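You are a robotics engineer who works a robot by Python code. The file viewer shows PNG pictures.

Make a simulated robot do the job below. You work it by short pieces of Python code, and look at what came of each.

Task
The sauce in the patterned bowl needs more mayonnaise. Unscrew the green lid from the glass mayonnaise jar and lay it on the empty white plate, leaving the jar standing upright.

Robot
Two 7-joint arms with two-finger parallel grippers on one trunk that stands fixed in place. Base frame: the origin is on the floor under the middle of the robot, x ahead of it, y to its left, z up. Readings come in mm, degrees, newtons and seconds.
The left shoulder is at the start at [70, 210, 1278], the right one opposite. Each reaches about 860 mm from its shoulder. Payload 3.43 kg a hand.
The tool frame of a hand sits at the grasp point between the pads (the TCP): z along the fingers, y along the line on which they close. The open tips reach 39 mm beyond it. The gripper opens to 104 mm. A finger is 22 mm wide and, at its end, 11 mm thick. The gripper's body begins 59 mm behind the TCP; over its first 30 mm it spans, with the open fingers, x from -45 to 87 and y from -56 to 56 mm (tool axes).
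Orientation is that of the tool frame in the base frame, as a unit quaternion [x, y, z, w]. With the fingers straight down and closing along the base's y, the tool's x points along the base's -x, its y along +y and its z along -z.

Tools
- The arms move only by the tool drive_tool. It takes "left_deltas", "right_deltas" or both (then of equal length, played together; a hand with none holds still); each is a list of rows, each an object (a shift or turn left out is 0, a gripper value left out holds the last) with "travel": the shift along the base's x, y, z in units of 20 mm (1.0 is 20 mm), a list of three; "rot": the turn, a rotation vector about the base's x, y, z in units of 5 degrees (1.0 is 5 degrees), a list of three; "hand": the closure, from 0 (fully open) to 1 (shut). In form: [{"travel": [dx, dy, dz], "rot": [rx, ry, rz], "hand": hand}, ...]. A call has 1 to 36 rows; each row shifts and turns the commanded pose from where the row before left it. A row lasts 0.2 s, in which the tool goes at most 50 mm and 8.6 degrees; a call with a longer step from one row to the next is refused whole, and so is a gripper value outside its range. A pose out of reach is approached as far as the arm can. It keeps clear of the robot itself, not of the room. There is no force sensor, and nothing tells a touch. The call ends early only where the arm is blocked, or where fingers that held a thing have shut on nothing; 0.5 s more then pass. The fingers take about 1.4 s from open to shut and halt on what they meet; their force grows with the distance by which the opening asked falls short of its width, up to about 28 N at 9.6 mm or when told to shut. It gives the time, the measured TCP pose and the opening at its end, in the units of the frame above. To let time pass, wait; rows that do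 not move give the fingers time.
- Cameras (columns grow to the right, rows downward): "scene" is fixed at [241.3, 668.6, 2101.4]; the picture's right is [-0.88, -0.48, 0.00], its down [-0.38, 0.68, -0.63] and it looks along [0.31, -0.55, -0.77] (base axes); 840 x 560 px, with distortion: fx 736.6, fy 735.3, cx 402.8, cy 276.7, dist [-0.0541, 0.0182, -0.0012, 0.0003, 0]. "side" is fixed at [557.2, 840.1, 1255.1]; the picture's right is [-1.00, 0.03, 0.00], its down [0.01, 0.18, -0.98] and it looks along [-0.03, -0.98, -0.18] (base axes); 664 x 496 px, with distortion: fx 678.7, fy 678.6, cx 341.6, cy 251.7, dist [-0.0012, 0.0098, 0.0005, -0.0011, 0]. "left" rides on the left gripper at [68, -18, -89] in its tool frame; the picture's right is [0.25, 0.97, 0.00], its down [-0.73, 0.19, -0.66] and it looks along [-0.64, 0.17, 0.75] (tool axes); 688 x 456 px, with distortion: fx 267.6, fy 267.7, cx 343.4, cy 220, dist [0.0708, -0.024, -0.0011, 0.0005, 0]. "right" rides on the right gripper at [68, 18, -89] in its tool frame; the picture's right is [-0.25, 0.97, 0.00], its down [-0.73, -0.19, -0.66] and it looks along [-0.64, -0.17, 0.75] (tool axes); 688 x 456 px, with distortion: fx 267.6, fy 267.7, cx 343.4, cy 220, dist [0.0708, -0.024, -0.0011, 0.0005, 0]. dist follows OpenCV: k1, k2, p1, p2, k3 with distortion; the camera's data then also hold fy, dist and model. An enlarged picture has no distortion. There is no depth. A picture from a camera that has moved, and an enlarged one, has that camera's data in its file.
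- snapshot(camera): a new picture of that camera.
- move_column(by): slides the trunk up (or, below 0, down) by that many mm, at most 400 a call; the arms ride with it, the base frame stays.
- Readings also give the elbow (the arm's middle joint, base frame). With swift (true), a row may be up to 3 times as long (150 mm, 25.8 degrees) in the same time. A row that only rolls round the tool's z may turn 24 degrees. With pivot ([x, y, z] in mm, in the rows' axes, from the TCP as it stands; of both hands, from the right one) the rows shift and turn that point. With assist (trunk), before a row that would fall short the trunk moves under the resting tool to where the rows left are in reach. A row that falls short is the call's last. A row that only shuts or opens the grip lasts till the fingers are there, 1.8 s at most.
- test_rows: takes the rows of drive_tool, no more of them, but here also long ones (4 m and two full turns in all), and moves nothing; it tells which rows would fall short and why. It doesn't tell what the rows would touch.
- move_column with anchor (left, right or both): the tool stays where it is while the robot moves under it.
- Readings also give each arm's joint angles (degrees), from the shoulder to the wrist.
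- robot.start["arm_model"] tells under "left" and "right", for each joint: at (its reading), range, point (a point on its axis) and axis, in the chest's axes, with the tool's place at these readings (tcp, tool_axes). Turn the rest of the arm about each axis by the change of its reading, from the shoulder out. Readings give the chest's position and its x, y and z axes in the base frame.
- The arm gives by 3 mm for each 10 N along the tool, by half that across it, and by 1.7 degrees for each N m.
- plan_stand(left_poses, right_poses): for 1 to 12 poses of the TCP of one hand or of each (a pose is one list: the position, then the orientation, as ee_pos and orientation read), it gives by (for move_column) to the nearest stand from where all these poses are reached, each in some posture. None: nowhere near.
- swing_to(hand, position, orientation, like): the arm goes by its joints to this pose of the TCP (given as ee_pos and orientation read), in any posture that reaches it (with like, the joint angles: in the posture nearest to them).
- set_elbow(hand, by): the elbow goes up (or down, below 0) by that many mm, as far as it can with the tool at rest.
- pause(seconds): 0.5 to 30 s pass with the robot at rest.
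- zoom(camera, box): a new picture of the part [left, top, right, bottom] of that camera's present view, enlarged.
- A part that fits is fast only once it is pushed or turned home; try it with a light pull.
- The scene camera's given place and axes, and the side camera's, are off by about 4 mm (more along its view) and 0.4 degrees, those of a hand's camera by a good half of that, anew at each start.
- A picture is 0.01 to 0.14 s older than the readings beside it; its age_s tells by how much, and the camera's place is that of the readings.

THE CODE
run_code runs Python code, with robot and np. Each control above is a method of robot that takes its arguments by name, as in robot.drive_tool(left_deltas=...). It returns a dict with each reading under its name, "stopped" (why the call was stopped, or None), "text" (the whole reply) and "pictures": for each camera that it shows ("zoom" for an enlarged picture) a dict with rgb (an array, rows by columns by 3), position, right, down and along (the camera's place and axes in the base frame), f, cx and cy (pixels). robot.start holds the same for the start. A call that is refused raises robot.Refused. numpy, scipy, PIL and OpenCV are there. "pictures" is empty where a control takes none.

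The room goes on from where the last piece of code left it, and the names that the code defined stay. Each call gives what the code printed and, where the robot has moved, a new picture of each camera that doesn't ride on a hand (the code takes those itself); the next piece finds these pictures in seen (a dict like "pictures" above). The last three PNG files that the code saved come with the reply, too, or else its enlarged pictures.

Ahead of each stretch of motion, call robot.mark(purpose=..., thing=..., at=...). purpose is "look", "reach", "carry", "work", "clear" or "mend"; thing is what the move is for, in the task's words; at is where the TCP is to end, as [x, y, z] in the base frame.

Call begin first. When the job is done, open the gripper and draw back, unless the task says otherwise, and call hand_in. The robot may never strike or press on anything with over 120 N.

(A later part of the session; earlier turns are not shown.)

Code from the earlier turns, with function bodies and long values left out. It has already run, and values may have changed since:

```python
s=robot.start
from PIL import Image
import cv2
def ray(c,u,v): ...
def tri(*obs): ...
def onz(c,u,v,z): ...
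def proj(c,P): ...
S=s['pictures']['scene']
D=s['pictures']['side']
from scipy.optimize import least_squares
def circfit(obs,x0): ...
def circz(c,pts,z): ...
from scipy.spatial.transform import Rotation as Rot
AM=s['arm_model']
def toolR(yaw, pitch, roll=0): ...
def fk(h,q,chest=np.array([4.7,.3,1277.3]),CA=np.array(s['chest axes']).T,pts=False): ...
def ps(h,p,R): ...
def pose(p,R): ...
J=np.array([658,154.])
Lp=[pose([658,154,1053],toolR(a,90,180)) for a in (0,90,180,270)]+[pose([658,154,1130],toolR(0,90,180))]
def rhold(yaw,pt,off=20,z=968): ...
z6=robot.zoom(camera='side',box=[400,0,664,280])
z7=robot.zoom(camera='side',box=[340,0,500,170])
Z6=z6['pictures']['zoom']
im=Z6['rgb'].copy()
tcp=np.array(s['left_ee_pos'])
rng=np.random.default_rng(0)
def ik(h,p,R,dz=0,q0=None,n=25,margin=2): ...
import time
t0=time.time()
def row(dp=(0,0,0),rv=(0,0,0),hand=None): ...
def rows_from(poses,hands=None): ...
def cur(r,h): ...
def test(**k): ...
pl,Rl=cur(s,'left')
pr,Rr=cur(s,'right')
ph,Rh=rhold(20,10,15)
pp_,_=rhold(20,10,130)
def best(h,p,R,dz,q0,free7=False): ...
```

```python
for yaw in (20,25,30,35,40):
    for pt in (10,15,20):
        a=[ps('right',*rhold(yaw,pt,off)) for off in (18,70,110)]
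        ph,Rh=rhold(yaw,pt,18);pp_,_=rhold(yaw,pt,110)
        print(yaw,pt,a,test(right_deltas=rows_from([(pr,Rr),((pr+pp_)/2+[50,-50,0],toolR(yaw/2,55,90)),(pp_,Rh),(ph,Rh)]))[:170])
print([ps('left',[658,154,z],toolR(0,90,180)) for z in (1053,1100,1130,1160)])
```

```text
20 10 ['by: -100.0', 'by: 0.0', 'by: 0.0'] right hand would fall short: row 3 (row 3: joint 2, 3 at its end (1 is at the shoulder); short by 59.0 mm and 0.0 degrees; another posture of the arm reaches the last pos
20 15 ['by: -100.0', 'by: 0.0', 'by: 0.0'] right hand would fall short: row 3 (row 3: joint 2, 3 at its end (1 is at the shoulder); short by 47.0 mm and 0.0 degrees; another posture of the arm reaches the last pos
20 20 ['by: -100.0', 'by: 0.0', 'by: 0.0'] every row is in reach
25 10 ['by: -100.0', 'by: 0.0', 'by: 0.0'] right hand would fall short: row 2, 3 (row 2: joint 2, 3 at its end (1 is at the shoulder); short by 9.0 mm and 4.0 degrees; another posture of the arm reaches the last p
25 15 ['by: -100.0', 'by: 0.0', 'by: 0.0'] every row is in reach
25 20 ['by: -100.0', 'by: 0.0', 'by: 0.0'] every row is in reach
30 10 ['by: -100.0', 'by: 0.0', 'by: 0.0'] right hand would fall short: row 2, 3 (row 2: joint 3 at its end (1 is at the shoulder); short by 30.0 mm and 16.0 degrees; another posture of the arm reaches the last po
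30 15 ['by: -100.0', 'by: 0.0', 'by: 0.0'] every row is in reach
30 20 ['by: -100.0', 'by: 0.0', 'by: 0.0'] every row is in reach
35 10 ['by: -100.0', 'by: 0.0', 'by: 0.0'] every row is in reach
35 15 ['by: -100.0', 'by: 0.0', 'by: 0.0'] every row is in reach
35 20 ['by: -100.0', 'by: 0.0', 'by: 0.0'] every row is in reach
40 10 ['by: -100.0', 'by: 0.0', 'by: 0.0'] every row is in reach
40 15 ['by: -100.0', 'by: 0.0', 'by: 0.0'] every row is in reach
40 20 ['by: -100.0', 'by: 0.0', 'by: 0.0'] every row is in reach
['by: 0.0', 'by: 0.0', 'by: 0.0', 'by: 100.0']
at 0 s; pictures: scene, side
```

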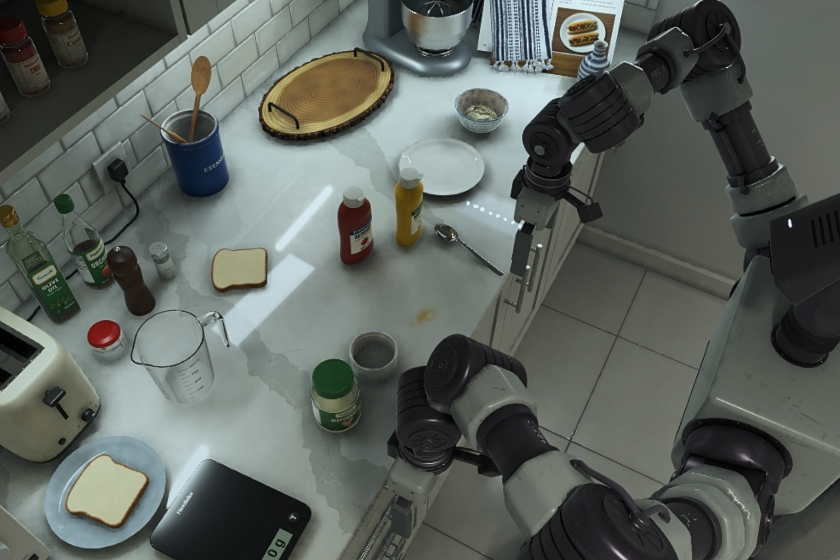

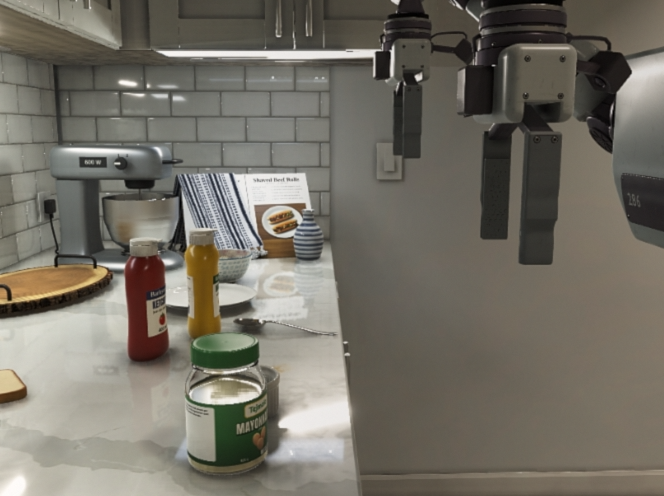

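```python
def plane(c,a,b):
    p,d1=ray(c,*a);_,d2=ray(c,*b);n=np.cross(d1,d2);return n,n@p
n1,c1=plane(S,(0,178),(240,2));n2,c2=plane(D,(0,20),(118,48))
for y in (-600,0,200):
    print('cabinet edge',y,np.linalg.solve([n1[[0,2]],n2[[0,2]]],[c1-n1[1]*y,c2-n2[1]*y]).round())
qa=np.array(s['left_joint angles']);qb=np.array([111,1,-138,44,-71,48,-165.])
for t in np.linspace(0,1,11):
    P=fk('left',qa+(qb-qa)*t,pts=True);print(round(t,1),P[3].round(),P[5].round(),P[7].round(),(P[7]-(pl+(np.array([658,154,1110])-pl)*t)).round())
for q in ([106,4,-133,46,-69,40,-165],[111,1,-138,44,-71,48,-165],[109,3,-143,53,-56,45,-165]):
    t,R=fk('left',q);print(t.round(),np.degrees(np.arctan2(R[1,0],R[0,0])).round(1))
```

```text
cabinet edge -600 [1027. 1434.]
cabinet edge 0 [1072. 1415.]
cabinet edge 200 [1087. 1408.]
0.0 [ 194.  438. 1521.] [ 400.  318. 1403.] [ 400.  318. 1203.] [-4. -2.  1.]
0.1 [ 128.  500. 1475.] [ 374.  441. 1394.] [ 394.  402. 1199.] [-36.  98.   7.]
0.2 [  90.  543. 1400.] [ 346.  532. 1334.] [ 383.  452. 1155.] [-72. 165. -28.]
0.3 [  88.  563. 1315.] [ 342.  573. 1241.] [ 386.  455. 1086.] [-95. 185. -88.]
0.4 [ 124.  559. 1237.] [ 371.  561. 1145.] [ 407.  412. 1017.] [ -99.  159. -148.]
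0.5 [ 189.  532. 1184.] [ 426.  505. 1075.] [439. 337. 967.] [ -92.  101. -189.]
0.6 [ 267.  485. 1167.] [ 490.  425. 1044.] [470. 255. 941.] [ -86.   35. -206.]
0.7 [ 341.  423. 1188.] [ 550.  341. 1054.] [500. 188. 936.] [ -82.  -16. -202.]
0.8 [ 395.  351. 1239.] [ 601.  268. 1101.] [537. 152. 952.] [ -70.  -35. -176.]
0.9 [ 420.  273. 1309.] [ 639.  207. 1186.] [ 591.  145. 1002.] [ -42.  -25. -117.]
1.0 [ 411.  195. 1384.] [ 655.  150. 1307.] [ 654.  151. 1107.] [-4. -3. -3.]
[ 655.  156. 1057.] -118.5
[ 654.  151. 1107.] -117.0
[ 654.  153. 1050.] -129.9
at 0 s; pictures: none, as the robot has not moved
```

```python
pL0=np.array([645,160,1138.]);RL0=toolR(-120,90,0)
print(ik('left',pL0,RL0,0,q0=[114,3,-138,48,-70,50,-165])[0])
robot.mark(purpose='reach',thing='green lid',at=pL0.tolist())
try:
    r=robot.swing_to(hand='left',position=pL0.tolist(),orientation=RL0.as_quat().tolist(),like=[115,3,-138,48,-70,50,-162])
    print(r['text'])
except robot.Refused as e: print('REF',e)
```

```text
(np.float64(0.00012331734375651716), array([ 116.31891862,    4.18549105, -137.10039147,   51.51779345,  -70.7255347 ,   47.81265466, -165.56276772]))
t: 7.4
left_ee_pos: [644.8, 159.9, 1138.5]
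left_orientation: [-0.501, 0.865, 0.001, 0.0]
left_finger_gap: 103.8
left_joint angles: [117.5, 4.1, -138.7, 53.6, -68.2, 48.7, -163.1]
left_elbow: [397.4, 217.2, 1419.3]
right_ee_pos: [433.4, -106.0, 1259.5]
right_orientation: [0.0, 1.0, 0.0, -0.001]
right_finger_gap: 104.3
right_joint angles: [135.3, 22.1, -101.6, 107.4, -83.7, 41.5, 173.2]
right_elbow: [317.5, -315.9, 1514.9]
trunk travel left (down, up): [-773.0, 167.0]
chest position: [5.6, -0.6, 1277.9]
chest axes: [[1.0, 0.0, -0.0044], [0.0, 1.0, 0.0001], [0.0044, -0.0001, 1.0]]
at 7 s; pictures: scene, side
```

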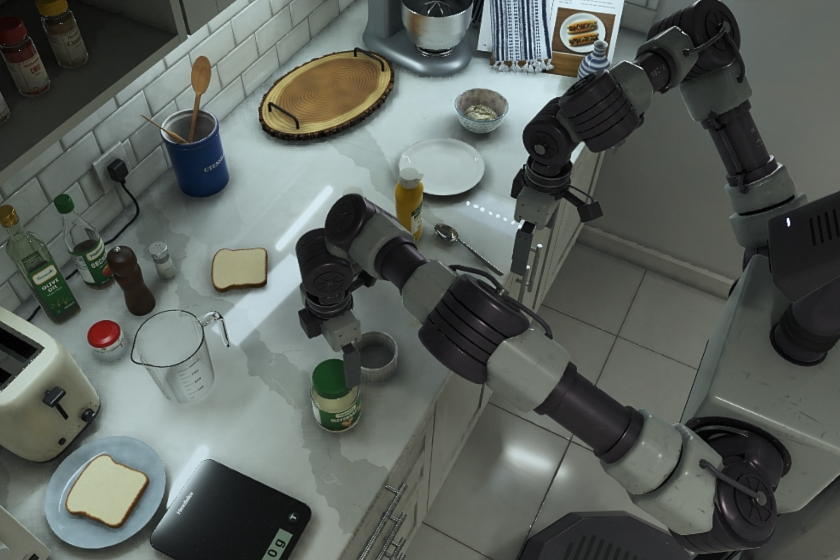

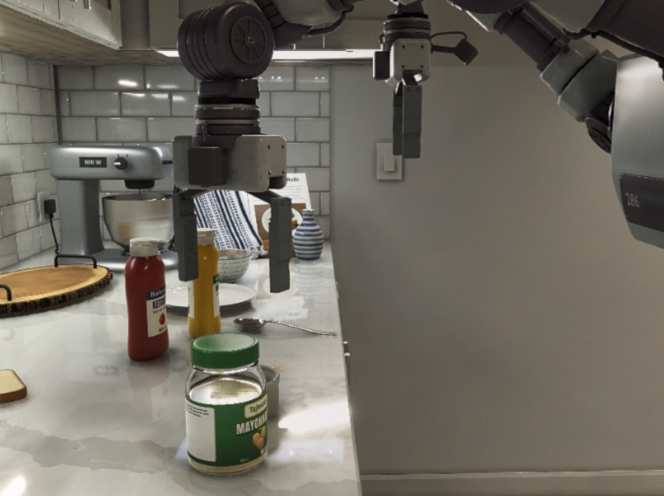

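```python
L1=robot.snapshot(camera='left')['pictures']['left']
def circ(c,r,z,n=200):
    t=np.linspace(0,2*np.pi,n);return np.stack([c[0]+r*np.cos(t),c[1]+r*np.sin(t),z+0*t],1)
def over(c,sets,name,k=1):
    im=cv2.resize(c['rgb'],None,fx=k,fy=k,interpolation=cv2.INTER_CUBIC)
    for P in sets:
        for u,v in proj(c,P): 
            if abs(u)<5000 and abs(v)<5000: cv2.circle(im,(int(round((u+.5)*k-.5)),int(round((v+.5)*k-.5))),1 if len(P)>20 else 3,(255,0,255),-1)
    Image.fromarray(im).save(name)
def tips(r,h,ext=39):
    p,R=cur(r,h);g=r[h+'_finger_gap']/2
    return np.array([p+R.apply([x,y,ext]) for x in (-11,11) for y in (-g,g)])
over(L1,[circ(J,36,1034,60),tips(r,'left'),circ([657,34],47,955,60)],'a.png',2)
Za=robot.zoom(camera='side',box=[140,220,330,400])['pictures']['zoom']
over(Za,[circ(J,36,1034,60),tips(r,'left')],'b.png',2)
Zb=robot.zoom(camera='scene',box=[290,310,400,420])['pictures']['zoom']
over(Zb,[circ(J,36,1034,60),tips(r,'left')],'c.png',1)
```

```text
at 7 s; pictures: a.png, b.png, c.png
```

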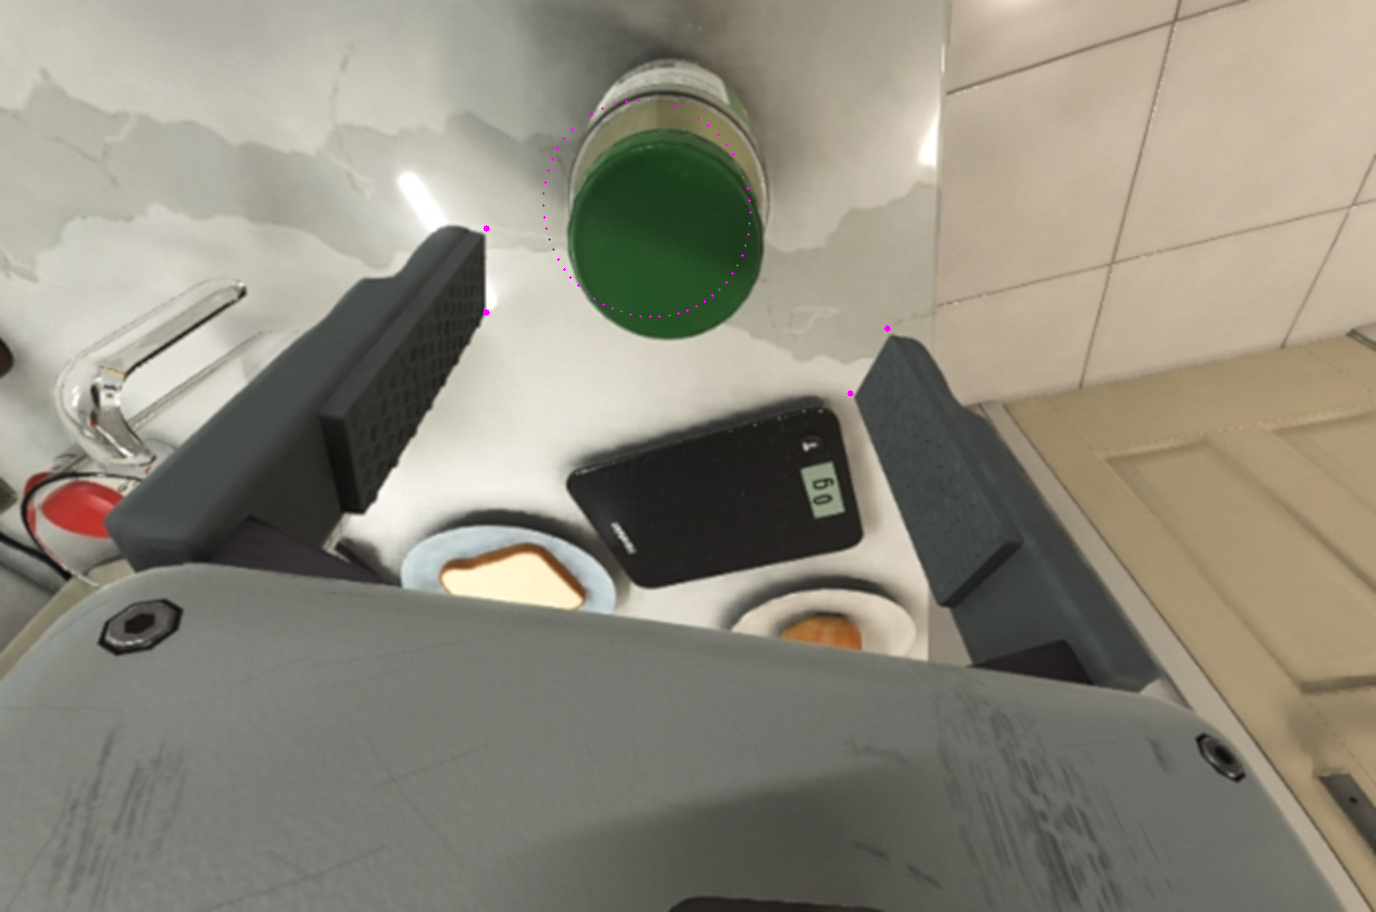

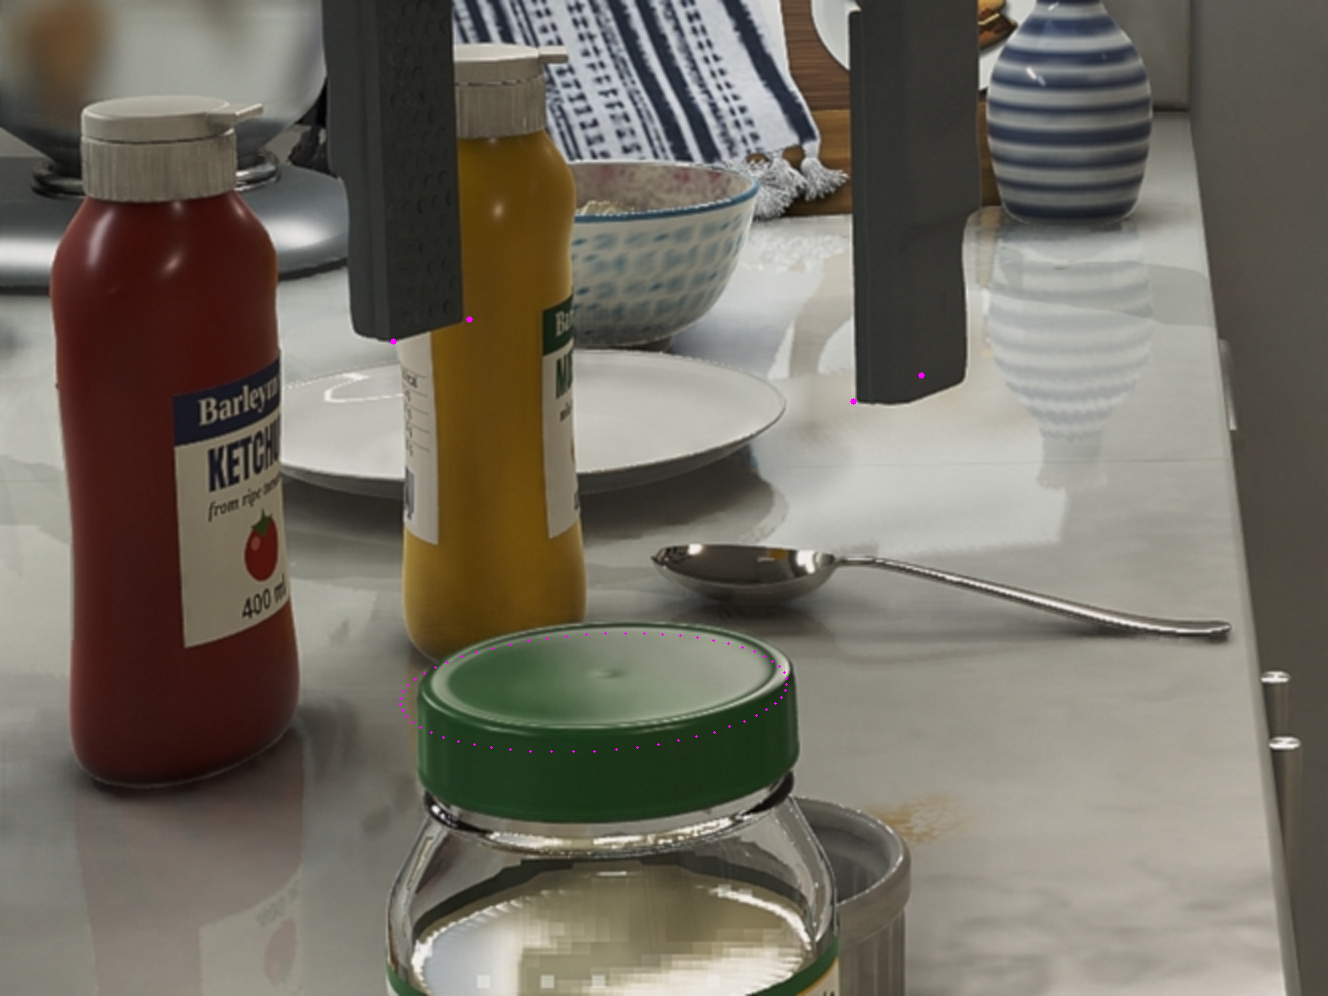

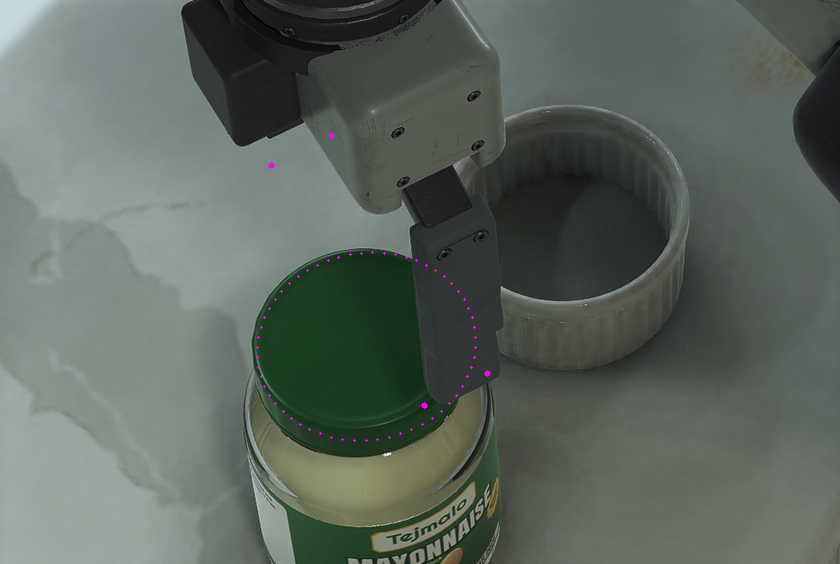

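```python
Zl=robot.zoom(camera='left',box=[230,20,460,210])['pictures']['zoom']
Image.fromarray(Zl['rgb']).resize((1376,2*Zl['rgb'].shape[0]),Image.BICUBIC).save('a.png')
pts=np.array([(568,235),(763,240),(668,338),(600,310),(738,305),(580,282),(756,276)])/2-.25
for z in (1028,1032,1036,1040):
    print(z,circz(L1,pts,z))
# side view: lid width and heights for several depths
for y in (155,160,165):
    def ony(c,u,v,y):
        p,d=ray(c,u,v);return p+d*(y-p[1])/d[1]
    print(y,[ony(Za,u/2,v/2,y).round(1) for u,v in [(417,720),(797,695),(605,674)]], ony(Za,618/2,822/2,y+35).round(1),ony(Za,618/2,733/2,y+34).round(1))
print(proj(Zl,tips(r,'left'))*2)
```

```text
1028 (array([655.5, 167.8]), np.float64(36.2), array([ 0.1,  0.3,  0.4,  0. , -0.4, -0.3, -0.1]))
1032 (array([655. , 166.2]), np.float64(35.5), array([ 0.1,  0.3,  0.4,  0. , -0.4, -0.3, -0.1]))
1036 (array([654.4, 164.7]), np.float64(34.8), array([ 0.1,  0.2,  0.3,  0. , -0.4, -0.3, -0.1]))
1040 (array([653.8, 163.2]), np.float64(34.1), array([ 0.1,  0.2,  0.3,  0. , -0.3, -0.3, -0.1]))
155 [array([ 691.3,  155. , 1028.5]), array([ 619.7,  155. , 1032.7]), array([ 655.7,  155. , 1037.2])] [ 649.2  190.  1020.5] [ 648.8  189.  1036.9]
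160 [array([ 690.3,  160. , 1030.2]), array([ 619.2,  160. , 1034.3]), array([ 655. ,  160. , 1038.8])] [ 648.5  195.  1022.3] [ 648.1  194.  1038.6]
165 [array([ 689.4,  165. , 1031.9]), array([ 618.8,  165. , 1035.9]), array([ 654.3,  165. , 1040.4])] [ 647.8  200.  1024.1] [ 647.4  199.  1040.3]
[[ 191.17459594  640.47621394]
 [1076.9789188   837.67288174]
 [ 194.93377166  440.67518652]
 [1165.80401308  680.82476164]]
at 7 s; pictures: a.png
```

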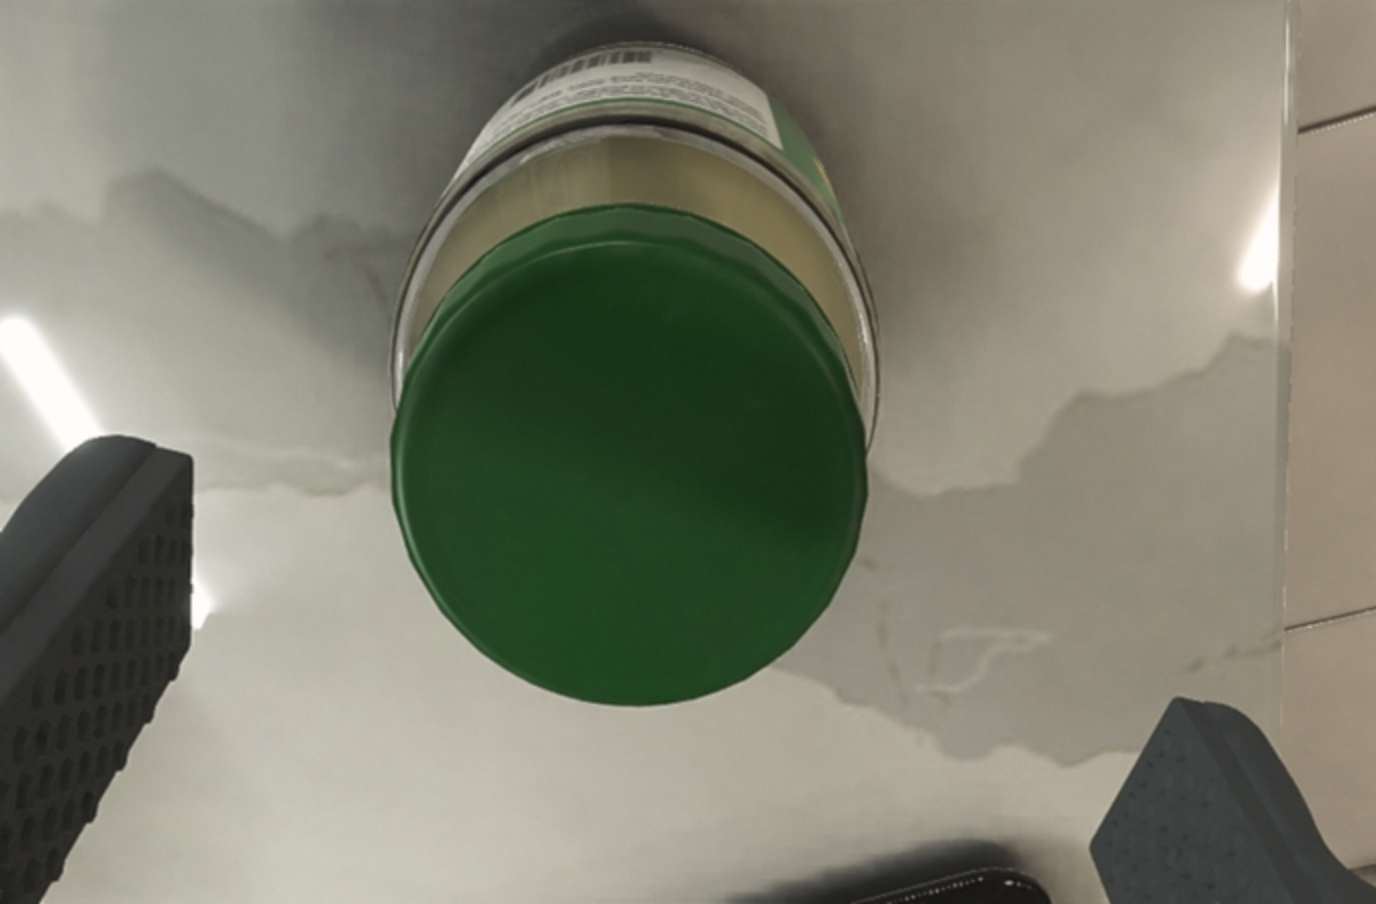

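```python
J=np.array([654.4,162.5])
def bez(P,t):
    P=[np.array(p,float) for p in P]
    while len(P)>1:P=[a+(b-a)*t for a,b in zip(P[:-1],P[1:])]
    return P[0]
def ease(n,a=0.15):
    t=(np.arange(n)+.5)/n;v=np.minimum(1,np.minimum(t,1-t)/a);return np.r_[0,np.cumsum(v)/v.sum()]
def mx(rows): return round(max(np.linalg.norm(x['travel'])*20 for x in rows),1),round(max(np.linalg.norm(x['rot'])*5 for x in rows),1)
YH,PH,ZH=27,16,972
pr,Rr=cur(r,'right')
ph,Rh=rhold(YH,PH,18,ZH);ppre,_=rhold(YH,PH,90,ZH);p2,_=rhold(YH,PH,170,ZH)
poses=[(bez([pr,[540,-90,1160],p2,ppre],t),toolR(YH*t,90+(PH-90)*t,180*(1-t))) for t in ease(31)]
poses[0]=(pr,Rr)
rowsA=rows_from(poses);print(mx(rowsA))
print(test(right_deltas=rowsA+rows_from([(ppre,Rh),(ph,Rh)])))
for p,R in poses[::3]: print(p.round(),(p+R.apply([0,0,-200])).round(),(p+R.apply([87,18,-95])).round())
```

```text
(np.float64(16.9), np.float64(8.3))
every row is in reach
[ 433. -106. 1260.] [ 434. -106. 1459.] [ 347.  -88. 1355.]
[ 445. -104. 1248.] [ 435. -104. 1448.] [ 352.  -97. 1339.]
[ 471.  -91. 1216.] [ 435.  -93. 1413.] [ 370. -118. 1294.]
[ 492.  -68. 1178.] [ 428.  -75. 1368.] [ 398. -129. 1245.]
[ 507.  -38. 1141.] [ 417.  -54. 1319.] [ 431. -124. 1202.]
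[ 518.   -4. 1105.] [ 405.  -30. 1268.] [ 465. -105. 1169.]
[ 527.   30. 1072.] [ 394.   -8. 1215.] [ 494.  -71. 1146.]
[ 537.   64. 1042.] [ 387.   12. 1164.] [ 514.  -29. 1131.]
[ 549.   93. 1019.] [ 387.   27. 1116.] [ 524.   16. 1121.]
[ 565.  115. 1003.] [ 396.   35. 1074.] [ 526.   57. 1113.]
[576. 123. 997.] [ 405.   36. 1053.] [ 526.   76. 1107.]
at 7 s; pictures: scene, side
```

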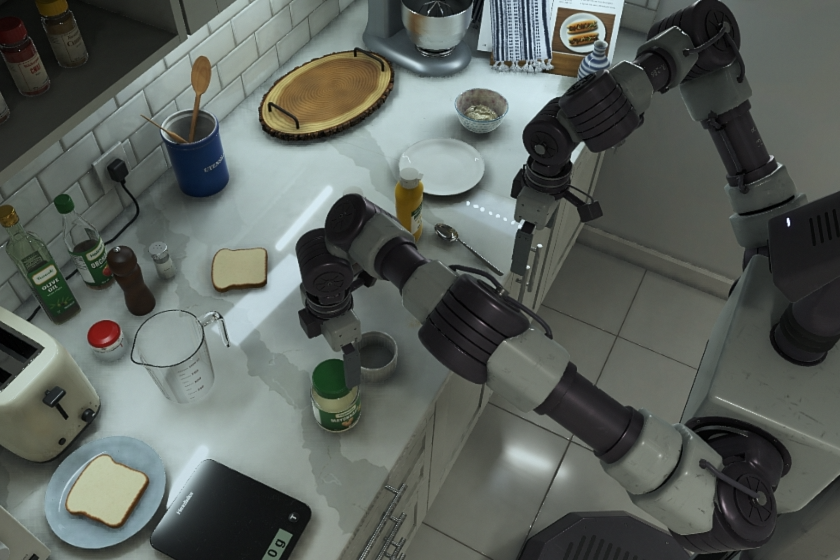

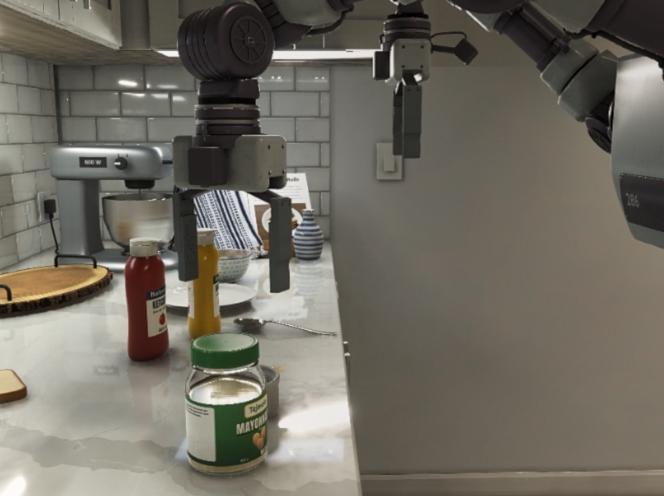

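```python
def boxpts(x,y,z,st=5):
    g=[np.linspace(a,b,max(2,int(abs(b-a)/st)+1)) for a,b in (x,y,z)]
    return np.stack(np.meshgrid(*g),-1).reshape(-1,3)
def gm(gap,h='right',ext=39):
    sy=1 if h=='right' else -1;g=gap/2
    P=[boxpts((-11,11),(k*g,k*(g+11)),(12,ext)) for k in (1,-1)]+[boxpts((-13,13),(k*g,k*(g+17)),(-52,14)) for k in (1,-1)]
    P+=[boxpts((-26,26),(-56,56),(-115,-59),8),boxpts((-45,-25),(-22,22),(-102,-62),8),boxpts((-35,35),(-35,35),(-160,-100),10),boxpts((50,87),(sy*2,sy*36),(-112,-80),6)]
    return np.vstack(P)
def dcyl(P,c,r,z1):
    a=np.linalg.norm(P[:,:2]-c,axis=1)-r;b=P[:,2]-z1
    return np.where((a>0)&(b>0),np.hypot(a,b),np.maximum(a,b)).min()
G=gm(104)
for p,R in poses[20::2]+[(ppre,Rh),((ppre+ph)/2,Rh),(ph,Rh)]:
    W=p+R.apply(G);print(p.round(),'ramekin',round(dcyl(W,[652,42],48,958),1),'jar',round(dcyl(W,J,43,1040),1),'low',W[:,2].min().round())
robot.mark(purpose='reach',thing='glass mayonnaise jar',at=ph.tolist())
r=robot.drive_tool(right_deltas=rowsA);print(r['text'])
R1=robot.snapshot(camera='right')['pictures']['right']
over(R1,[circ(J,35.3,1037,60),circ(J,42.5,916,60),circ(J,42.5,985,60),tips(r,'right'),circ([652,42],47,957,60)],'a.png',2)
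```

```text
[ 534.   53. 1052.] ramekin 69.1 jar 53.5 low 981.0
[ 541.   74. 1034.] ramekin 43.1 jar 35.9 low 968.0
[ 549.   93. 1019.] ramekin 22.8 jar 29.9 low 963.0
[ 559.  108. 1007.] ramekin 8.4 jar 29.0 low 964.0
[ 570.  119. 1000.] ramekin 12.0 jar 28.2 low 970.0
[576. 123. 997.] ramekin 16.8 jar 26.7 low 971.0
[577. 123. 997.] ramekin 17.5 jar 26.4 low 971.0
[608. 139. 987.] ramekin 11.3 jar 10.2 low 961.0
[639. 155. 977.] ramekin 7.4 jar 9.0 low 951.0
t: 14.5
left_ee_pos: [644.9, 159.8, 1136.9]
left_orientation: [-0.501, 0.865, 0.001, -0.001]
left_finger_gap: 103.8
left_joint angles: [117.5, 4.2, -138.7, 53.6, -68.3, 48.7, -163.1]
left_elbow: [394.9, 217.1, 1423.0]
right_ee_pos: [577.2, 123.9, 995.8]
right_orientation: [0.779, 0.185, 0.583, -0.14]
right_finger_gap: 104.3
right_joint angles: [99.8, -12.3, -146.2, 99.9, -3.6, -70.5, -28.7]
right_elbow: [413.5, -120.5, 1314.0]
right joints allow a turn about the tool's z of: [330.0, -140.0]
trunk travel left (down, up): [-773.0, 167.0]
chest position: [6.1, 0.3, 1277.8]
chest axes: [[1.0, 0.0, -0.0049], [0.0, 1.0, -0.0007], [0.0049, 0.0007, 1.0]]
at 14 s; pictures: scene, side, a.png
```

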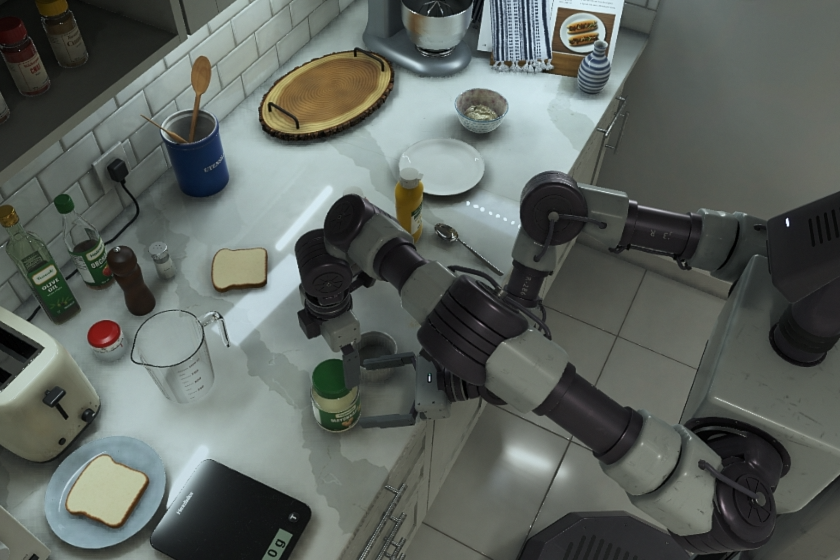

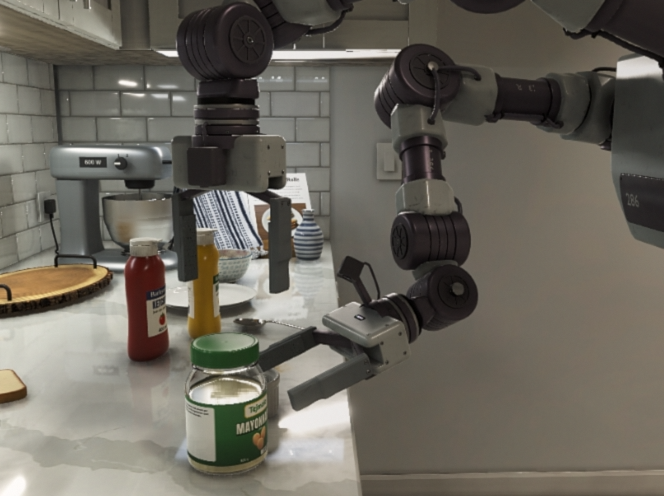

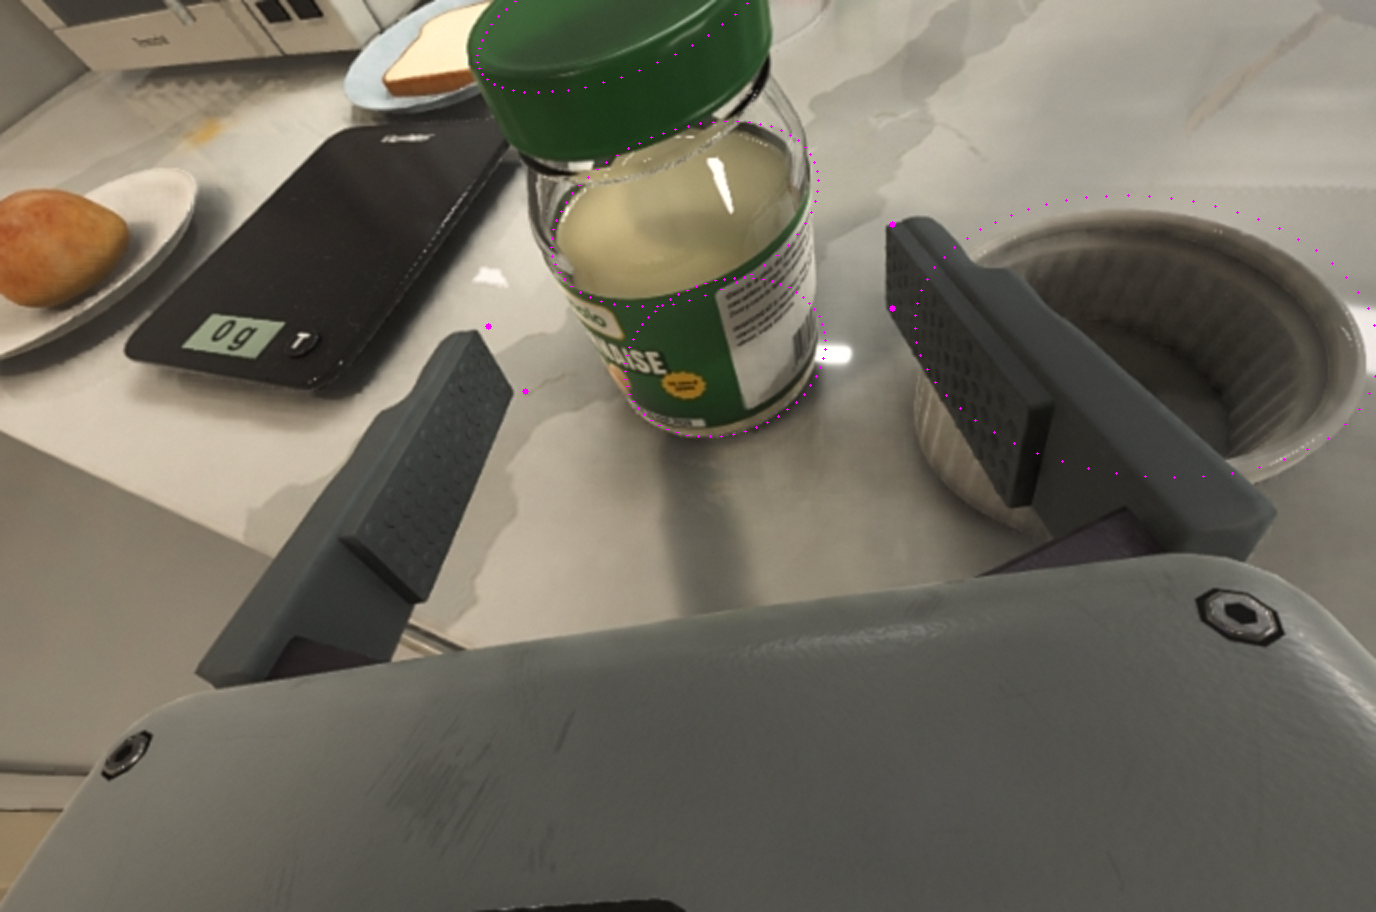

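```python
pr,Rr=cur(r,'right')
from scipy.spatial.transform import Slerp
def line(a,b,n,e=0.25):
    sl=Slerp([0,1],Rot.concatenate([a[1],b[1]]))
    return [(np.array(a[0])+(np.array(b[0])-np.array(a[0]))*t,sl(min(t,1))) for t in ease(n,e)]
rowsB=rows_from(line((pr,Rr),(ph,Rh),7))+[row(hand=1)]
t=test(right_deltas=rowsB);print(t)
if t.startswith('every'):
    r=robot.drive_tool(right_deltas=rowsB);print(r['text'])
    L2=robot.snapshot(camera='left')['pictures']['left']
    over(L2,[circ([654.4,164.7],34.8,1036,60),tips(r,'right')],'a.png',2)
    Za=robot.zoom(camera='side',box=[140,270,400,490])['pictures']['zoom']
    over(Za,[circ(J,35.3,1037,60),tips(r,'right')],'b.png',2)
    R2=robot.snapshot(camera='right')['pictures']['right']
    over(R2,[tips(r,'right')],'c.png',2)
```

```text
every row is in reach
t: 17.4
left_ee_pos: [644.9, 159.6, 1136.9]
left_orientation: [-0.501, 0.865, 0.001, -0.001]
left_finger_gap: 103.8
left_joint angles: [117.6, 4.2, -138.7, 53.6, -68.3, 48.8, -163.1]
left_elbow: [395.0, 214.4, 1422.1]
right_ee_pos: [639.4, 154.7, 977.4]
right_orientation: [0.774, 0.189, 0.588, -0.14]
right_finger_gap: 83.6
right_joint angles: [88.6, -7.9, -138.7, 80.9, 8.1, -57.6, -52.5]
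right_elbow: [418.7, -138.3, 1245.0]
right joints allow a turn about the tool's z of: [240.0, -130.0]
trunk travel left (down, up): [-773.0, 167.0]
chest position: [7.1, 0.2, 1276.7]
chest axes: [[1.0, 0.0, -0.0049], [0.0, 1.0, -0.0006], [0.0049, 0.0006, 1.0]]
at 17 s; pictures: scene, side, a.png, b.png, c.png
```

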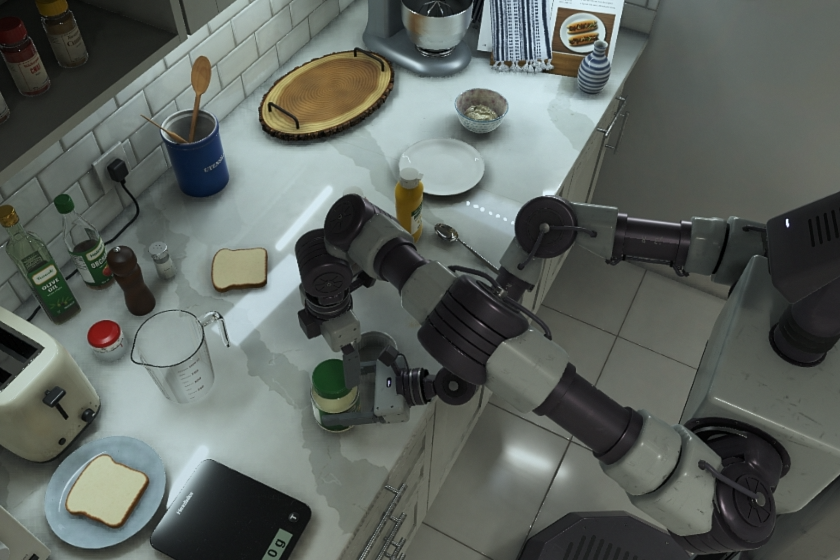

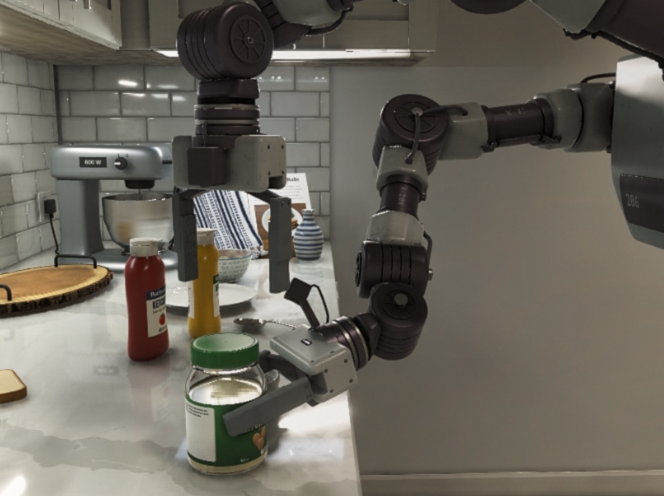

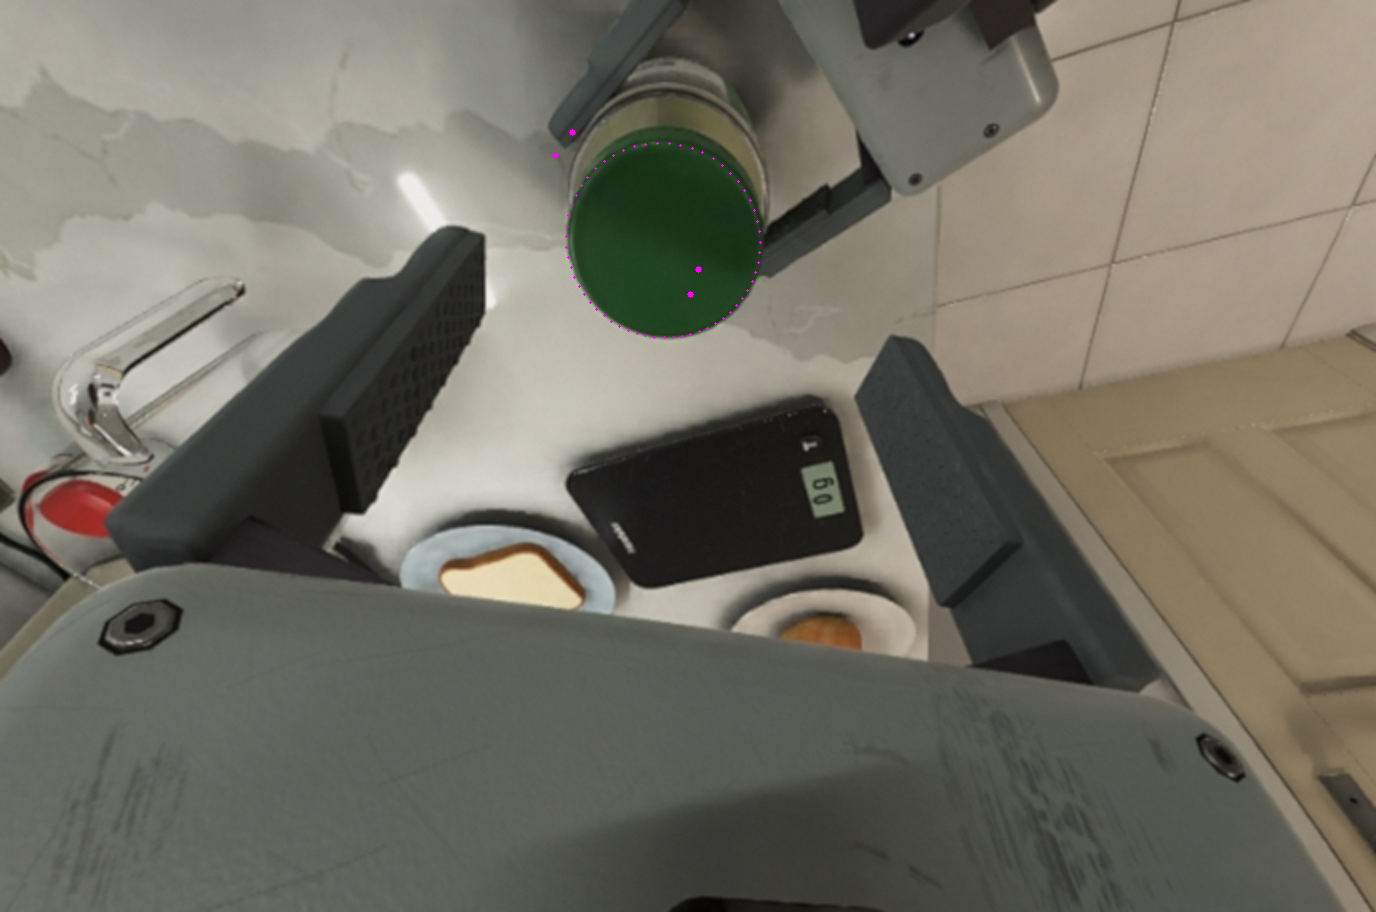

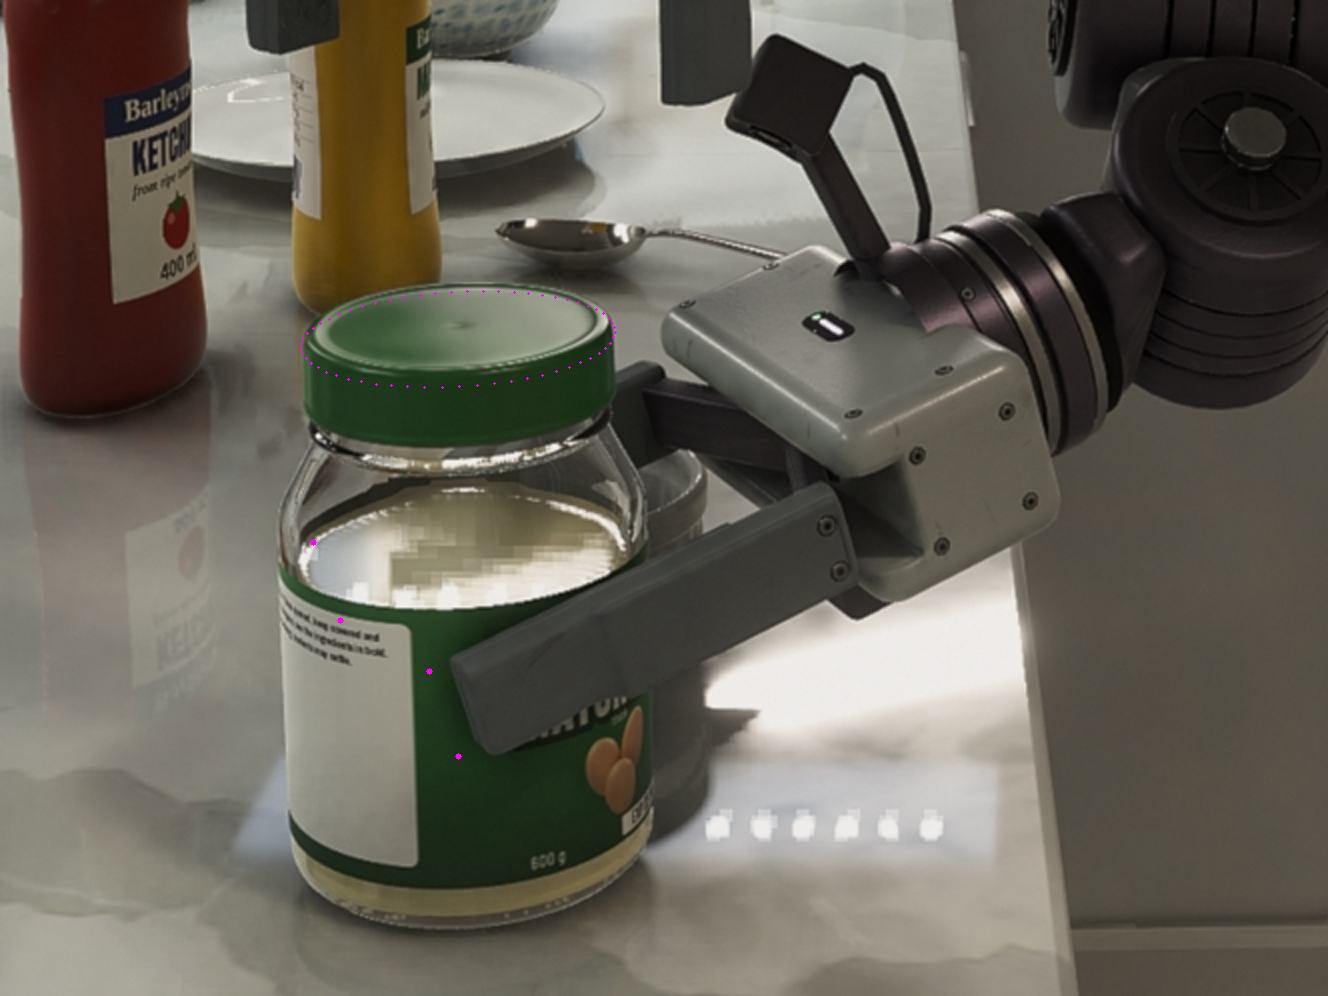

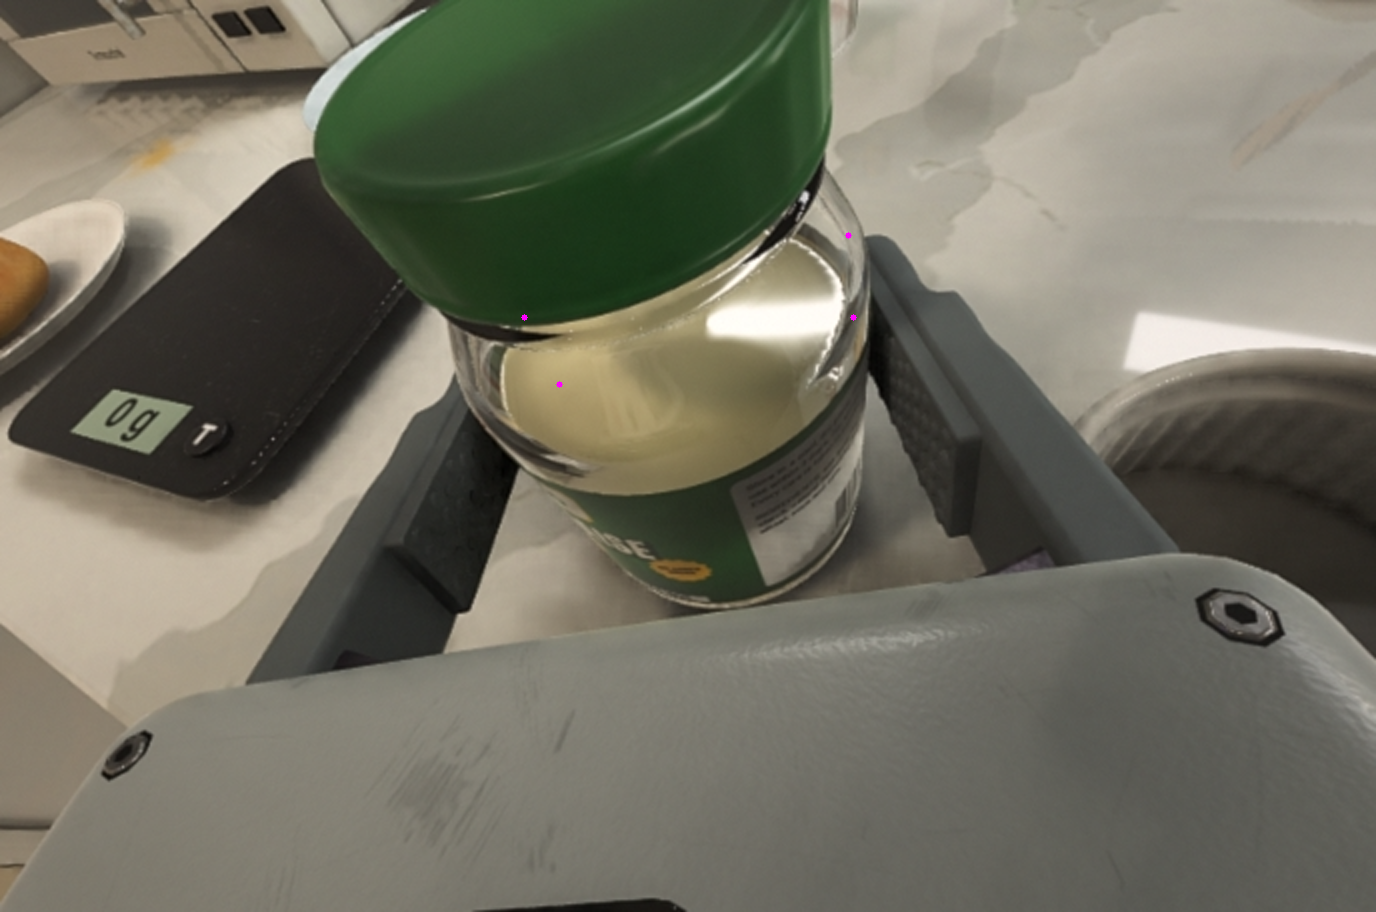

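```python
from scipy.spatial import cKDTree
pr,Rr=cur(r,'right');pl,Rl=cur(r,'left')
T=cKDTree(pr+Rr.apply(gm(84)))
pg=np.r_[J,1062.]
for g in (70,90,104):
    print(g,[(a,round(T.query(pg+toolR(a,90).apply(gm(g,'left')))[0].min())) for a in range(-130,230,20)])
for y0 in (-120,-126,-132,-140):
    for tot in (330,345,360):
        rows=rows_from([(pl,Rl),(pg,toolR(y0,90))])+[row((0,0,.1),(0,0,tot/18))]*18
        print(y0,tot,test(left_deltas=rows)[:150])
print(ik('left',pg,toolR(-124,90),q0=r['left_joint angles'])[0])
```

```text
70 [(-130, 28), (-110, 28), (-90, 22), (-70, 17), (-50, 17), (-30, 20), (-10, 28), (10, 29), (30, 32), (50, 28), (70, 28), (90, 22), (110, 17), (130, 17), (150, 20), (170, 28), (190, 29), (210, 32)]
90 [(-130, 27), (-110, 21), (-90, 13), (-70, 8), (-50, 7), (-30, 11), (-10, 23), (10, 28), (30, 32), (50, 27), (70, 21), (90, 13), (110, 8), (130, 7), (150, 11), (170, 23), (190, 28), (210, 32)]
104 [(-130, 27), (-110, 17), (-90, 8), (-70, 3), (-50, 1), (-30, 6), (-10, 21), (10, 27), (30, 32), (50, 27), (70, 17), (90, 8), (110, 3), (130, 1), (150, 6), (170, 21), (190, 27), (210, 32)]
-120 330 every row is in reach
-120 345 every row is in reach
-120 360 left hand would fall short: row 19 (row 19: joint 5, 7 at its end (1 is at the shoulder); short by 1.0 mm and 6.0 degrees; another posture of the arm 
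-126 330 every row is in reach
-126 345 every row is in reach
-126 360 every row is in reach
-132 330 every row is in reach
-132 345 every row is in reach
-132 360 every row is in reach
-140 330 every row is in reach
-140 345 every row is in reach
-140 360 every row is in reach
(np.float64(8.049251550945126e-05), array([ 109.35014084,    5.20198967, -138.35964281,   52.79282085,  -61.93604785,   42.61176179, -163.91650911]))
at 17 s; pictures: scene, side
```

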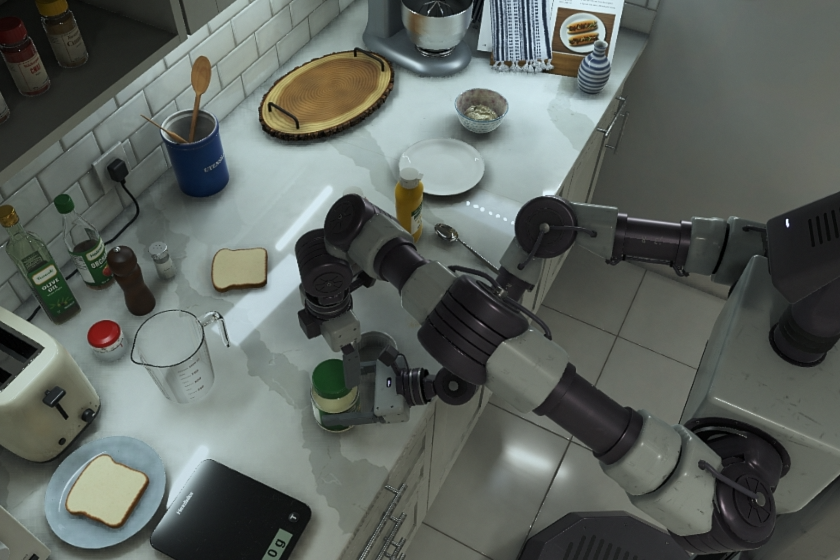

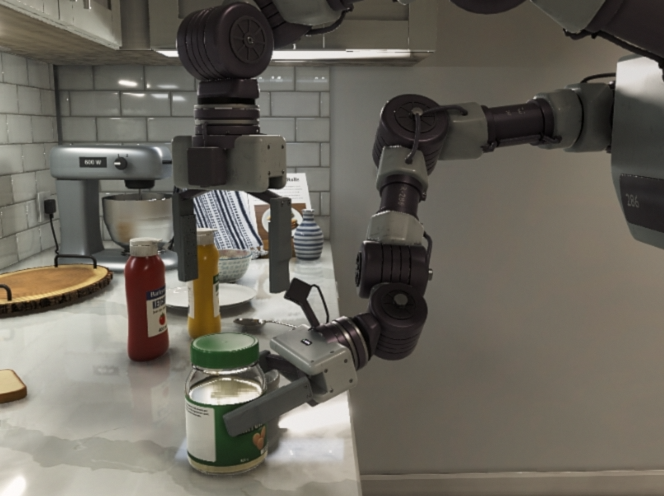

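```python
Y0=-129
sl=Slerp([0,1],Rot.concatenate([Rl,toolR(Y0,90)]))
poses=[(bez([pl,np.r_[J,1115],pg],t),sl(min(t,1))) for t in ease(8,.25)]
robot.mark(purpose='reach',thing='green lid',at=pg.tolist())
r=robot.drive_tool(left_deltas=rows_from(poses)+[row(hand=1)]);print(r['text'])
Za=robot.zoom(camera='side',box=[150,300,310,480])['pictures']['zoom'];Zgrip=Za
over(Za,[circ(J,35.3,1023,60),tips(r,'left')],'b.png',2)
L3=robot.snapshot(camera='left')['pictures']['left']
over(L3,[circ(r['left_ee_pos'],35,1038,60),tips(r,'left')],'a.png',2)
```

```text
t: 20.8
left_ee_pos: [653.4, 163.7, 1063.2]
left_orientation: [-0.429, 0.904, -0.002, 0.0]
left_finger_gap: 71.5
left_joint angles: [110.8, 5.8, -139.1, 55.5, -59.9, 42.5, -167.0]
left_elbow: [410.5, 226.5, 1383.8]
right_ee_pos: [639.4, 155.1, 977.5]
right_orientation: [0.774, 0.19, 0.588, -0.139]
right_finger_gap: 83.6
right_joint angles: [88.6, -8.0, -138.7, 80.9, 7.9, -57.6, -52.6]
right_elbow: [418.7, -138.3, 1245.0]
left joints allow a turn about the tool's z of: [10.0, -360.0]
trunk travel left (down, up): [-773.0, 167.0]
chest position: [7.3, 0.1, 1276.7]
chest axes: [[1.0, 0.0, -0.0051], [0.0, 1.0, -0.0006], [0.0051, 0.0006, 1.0]]
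at 21 s; pictures: scene, side, b.png, a.png
```

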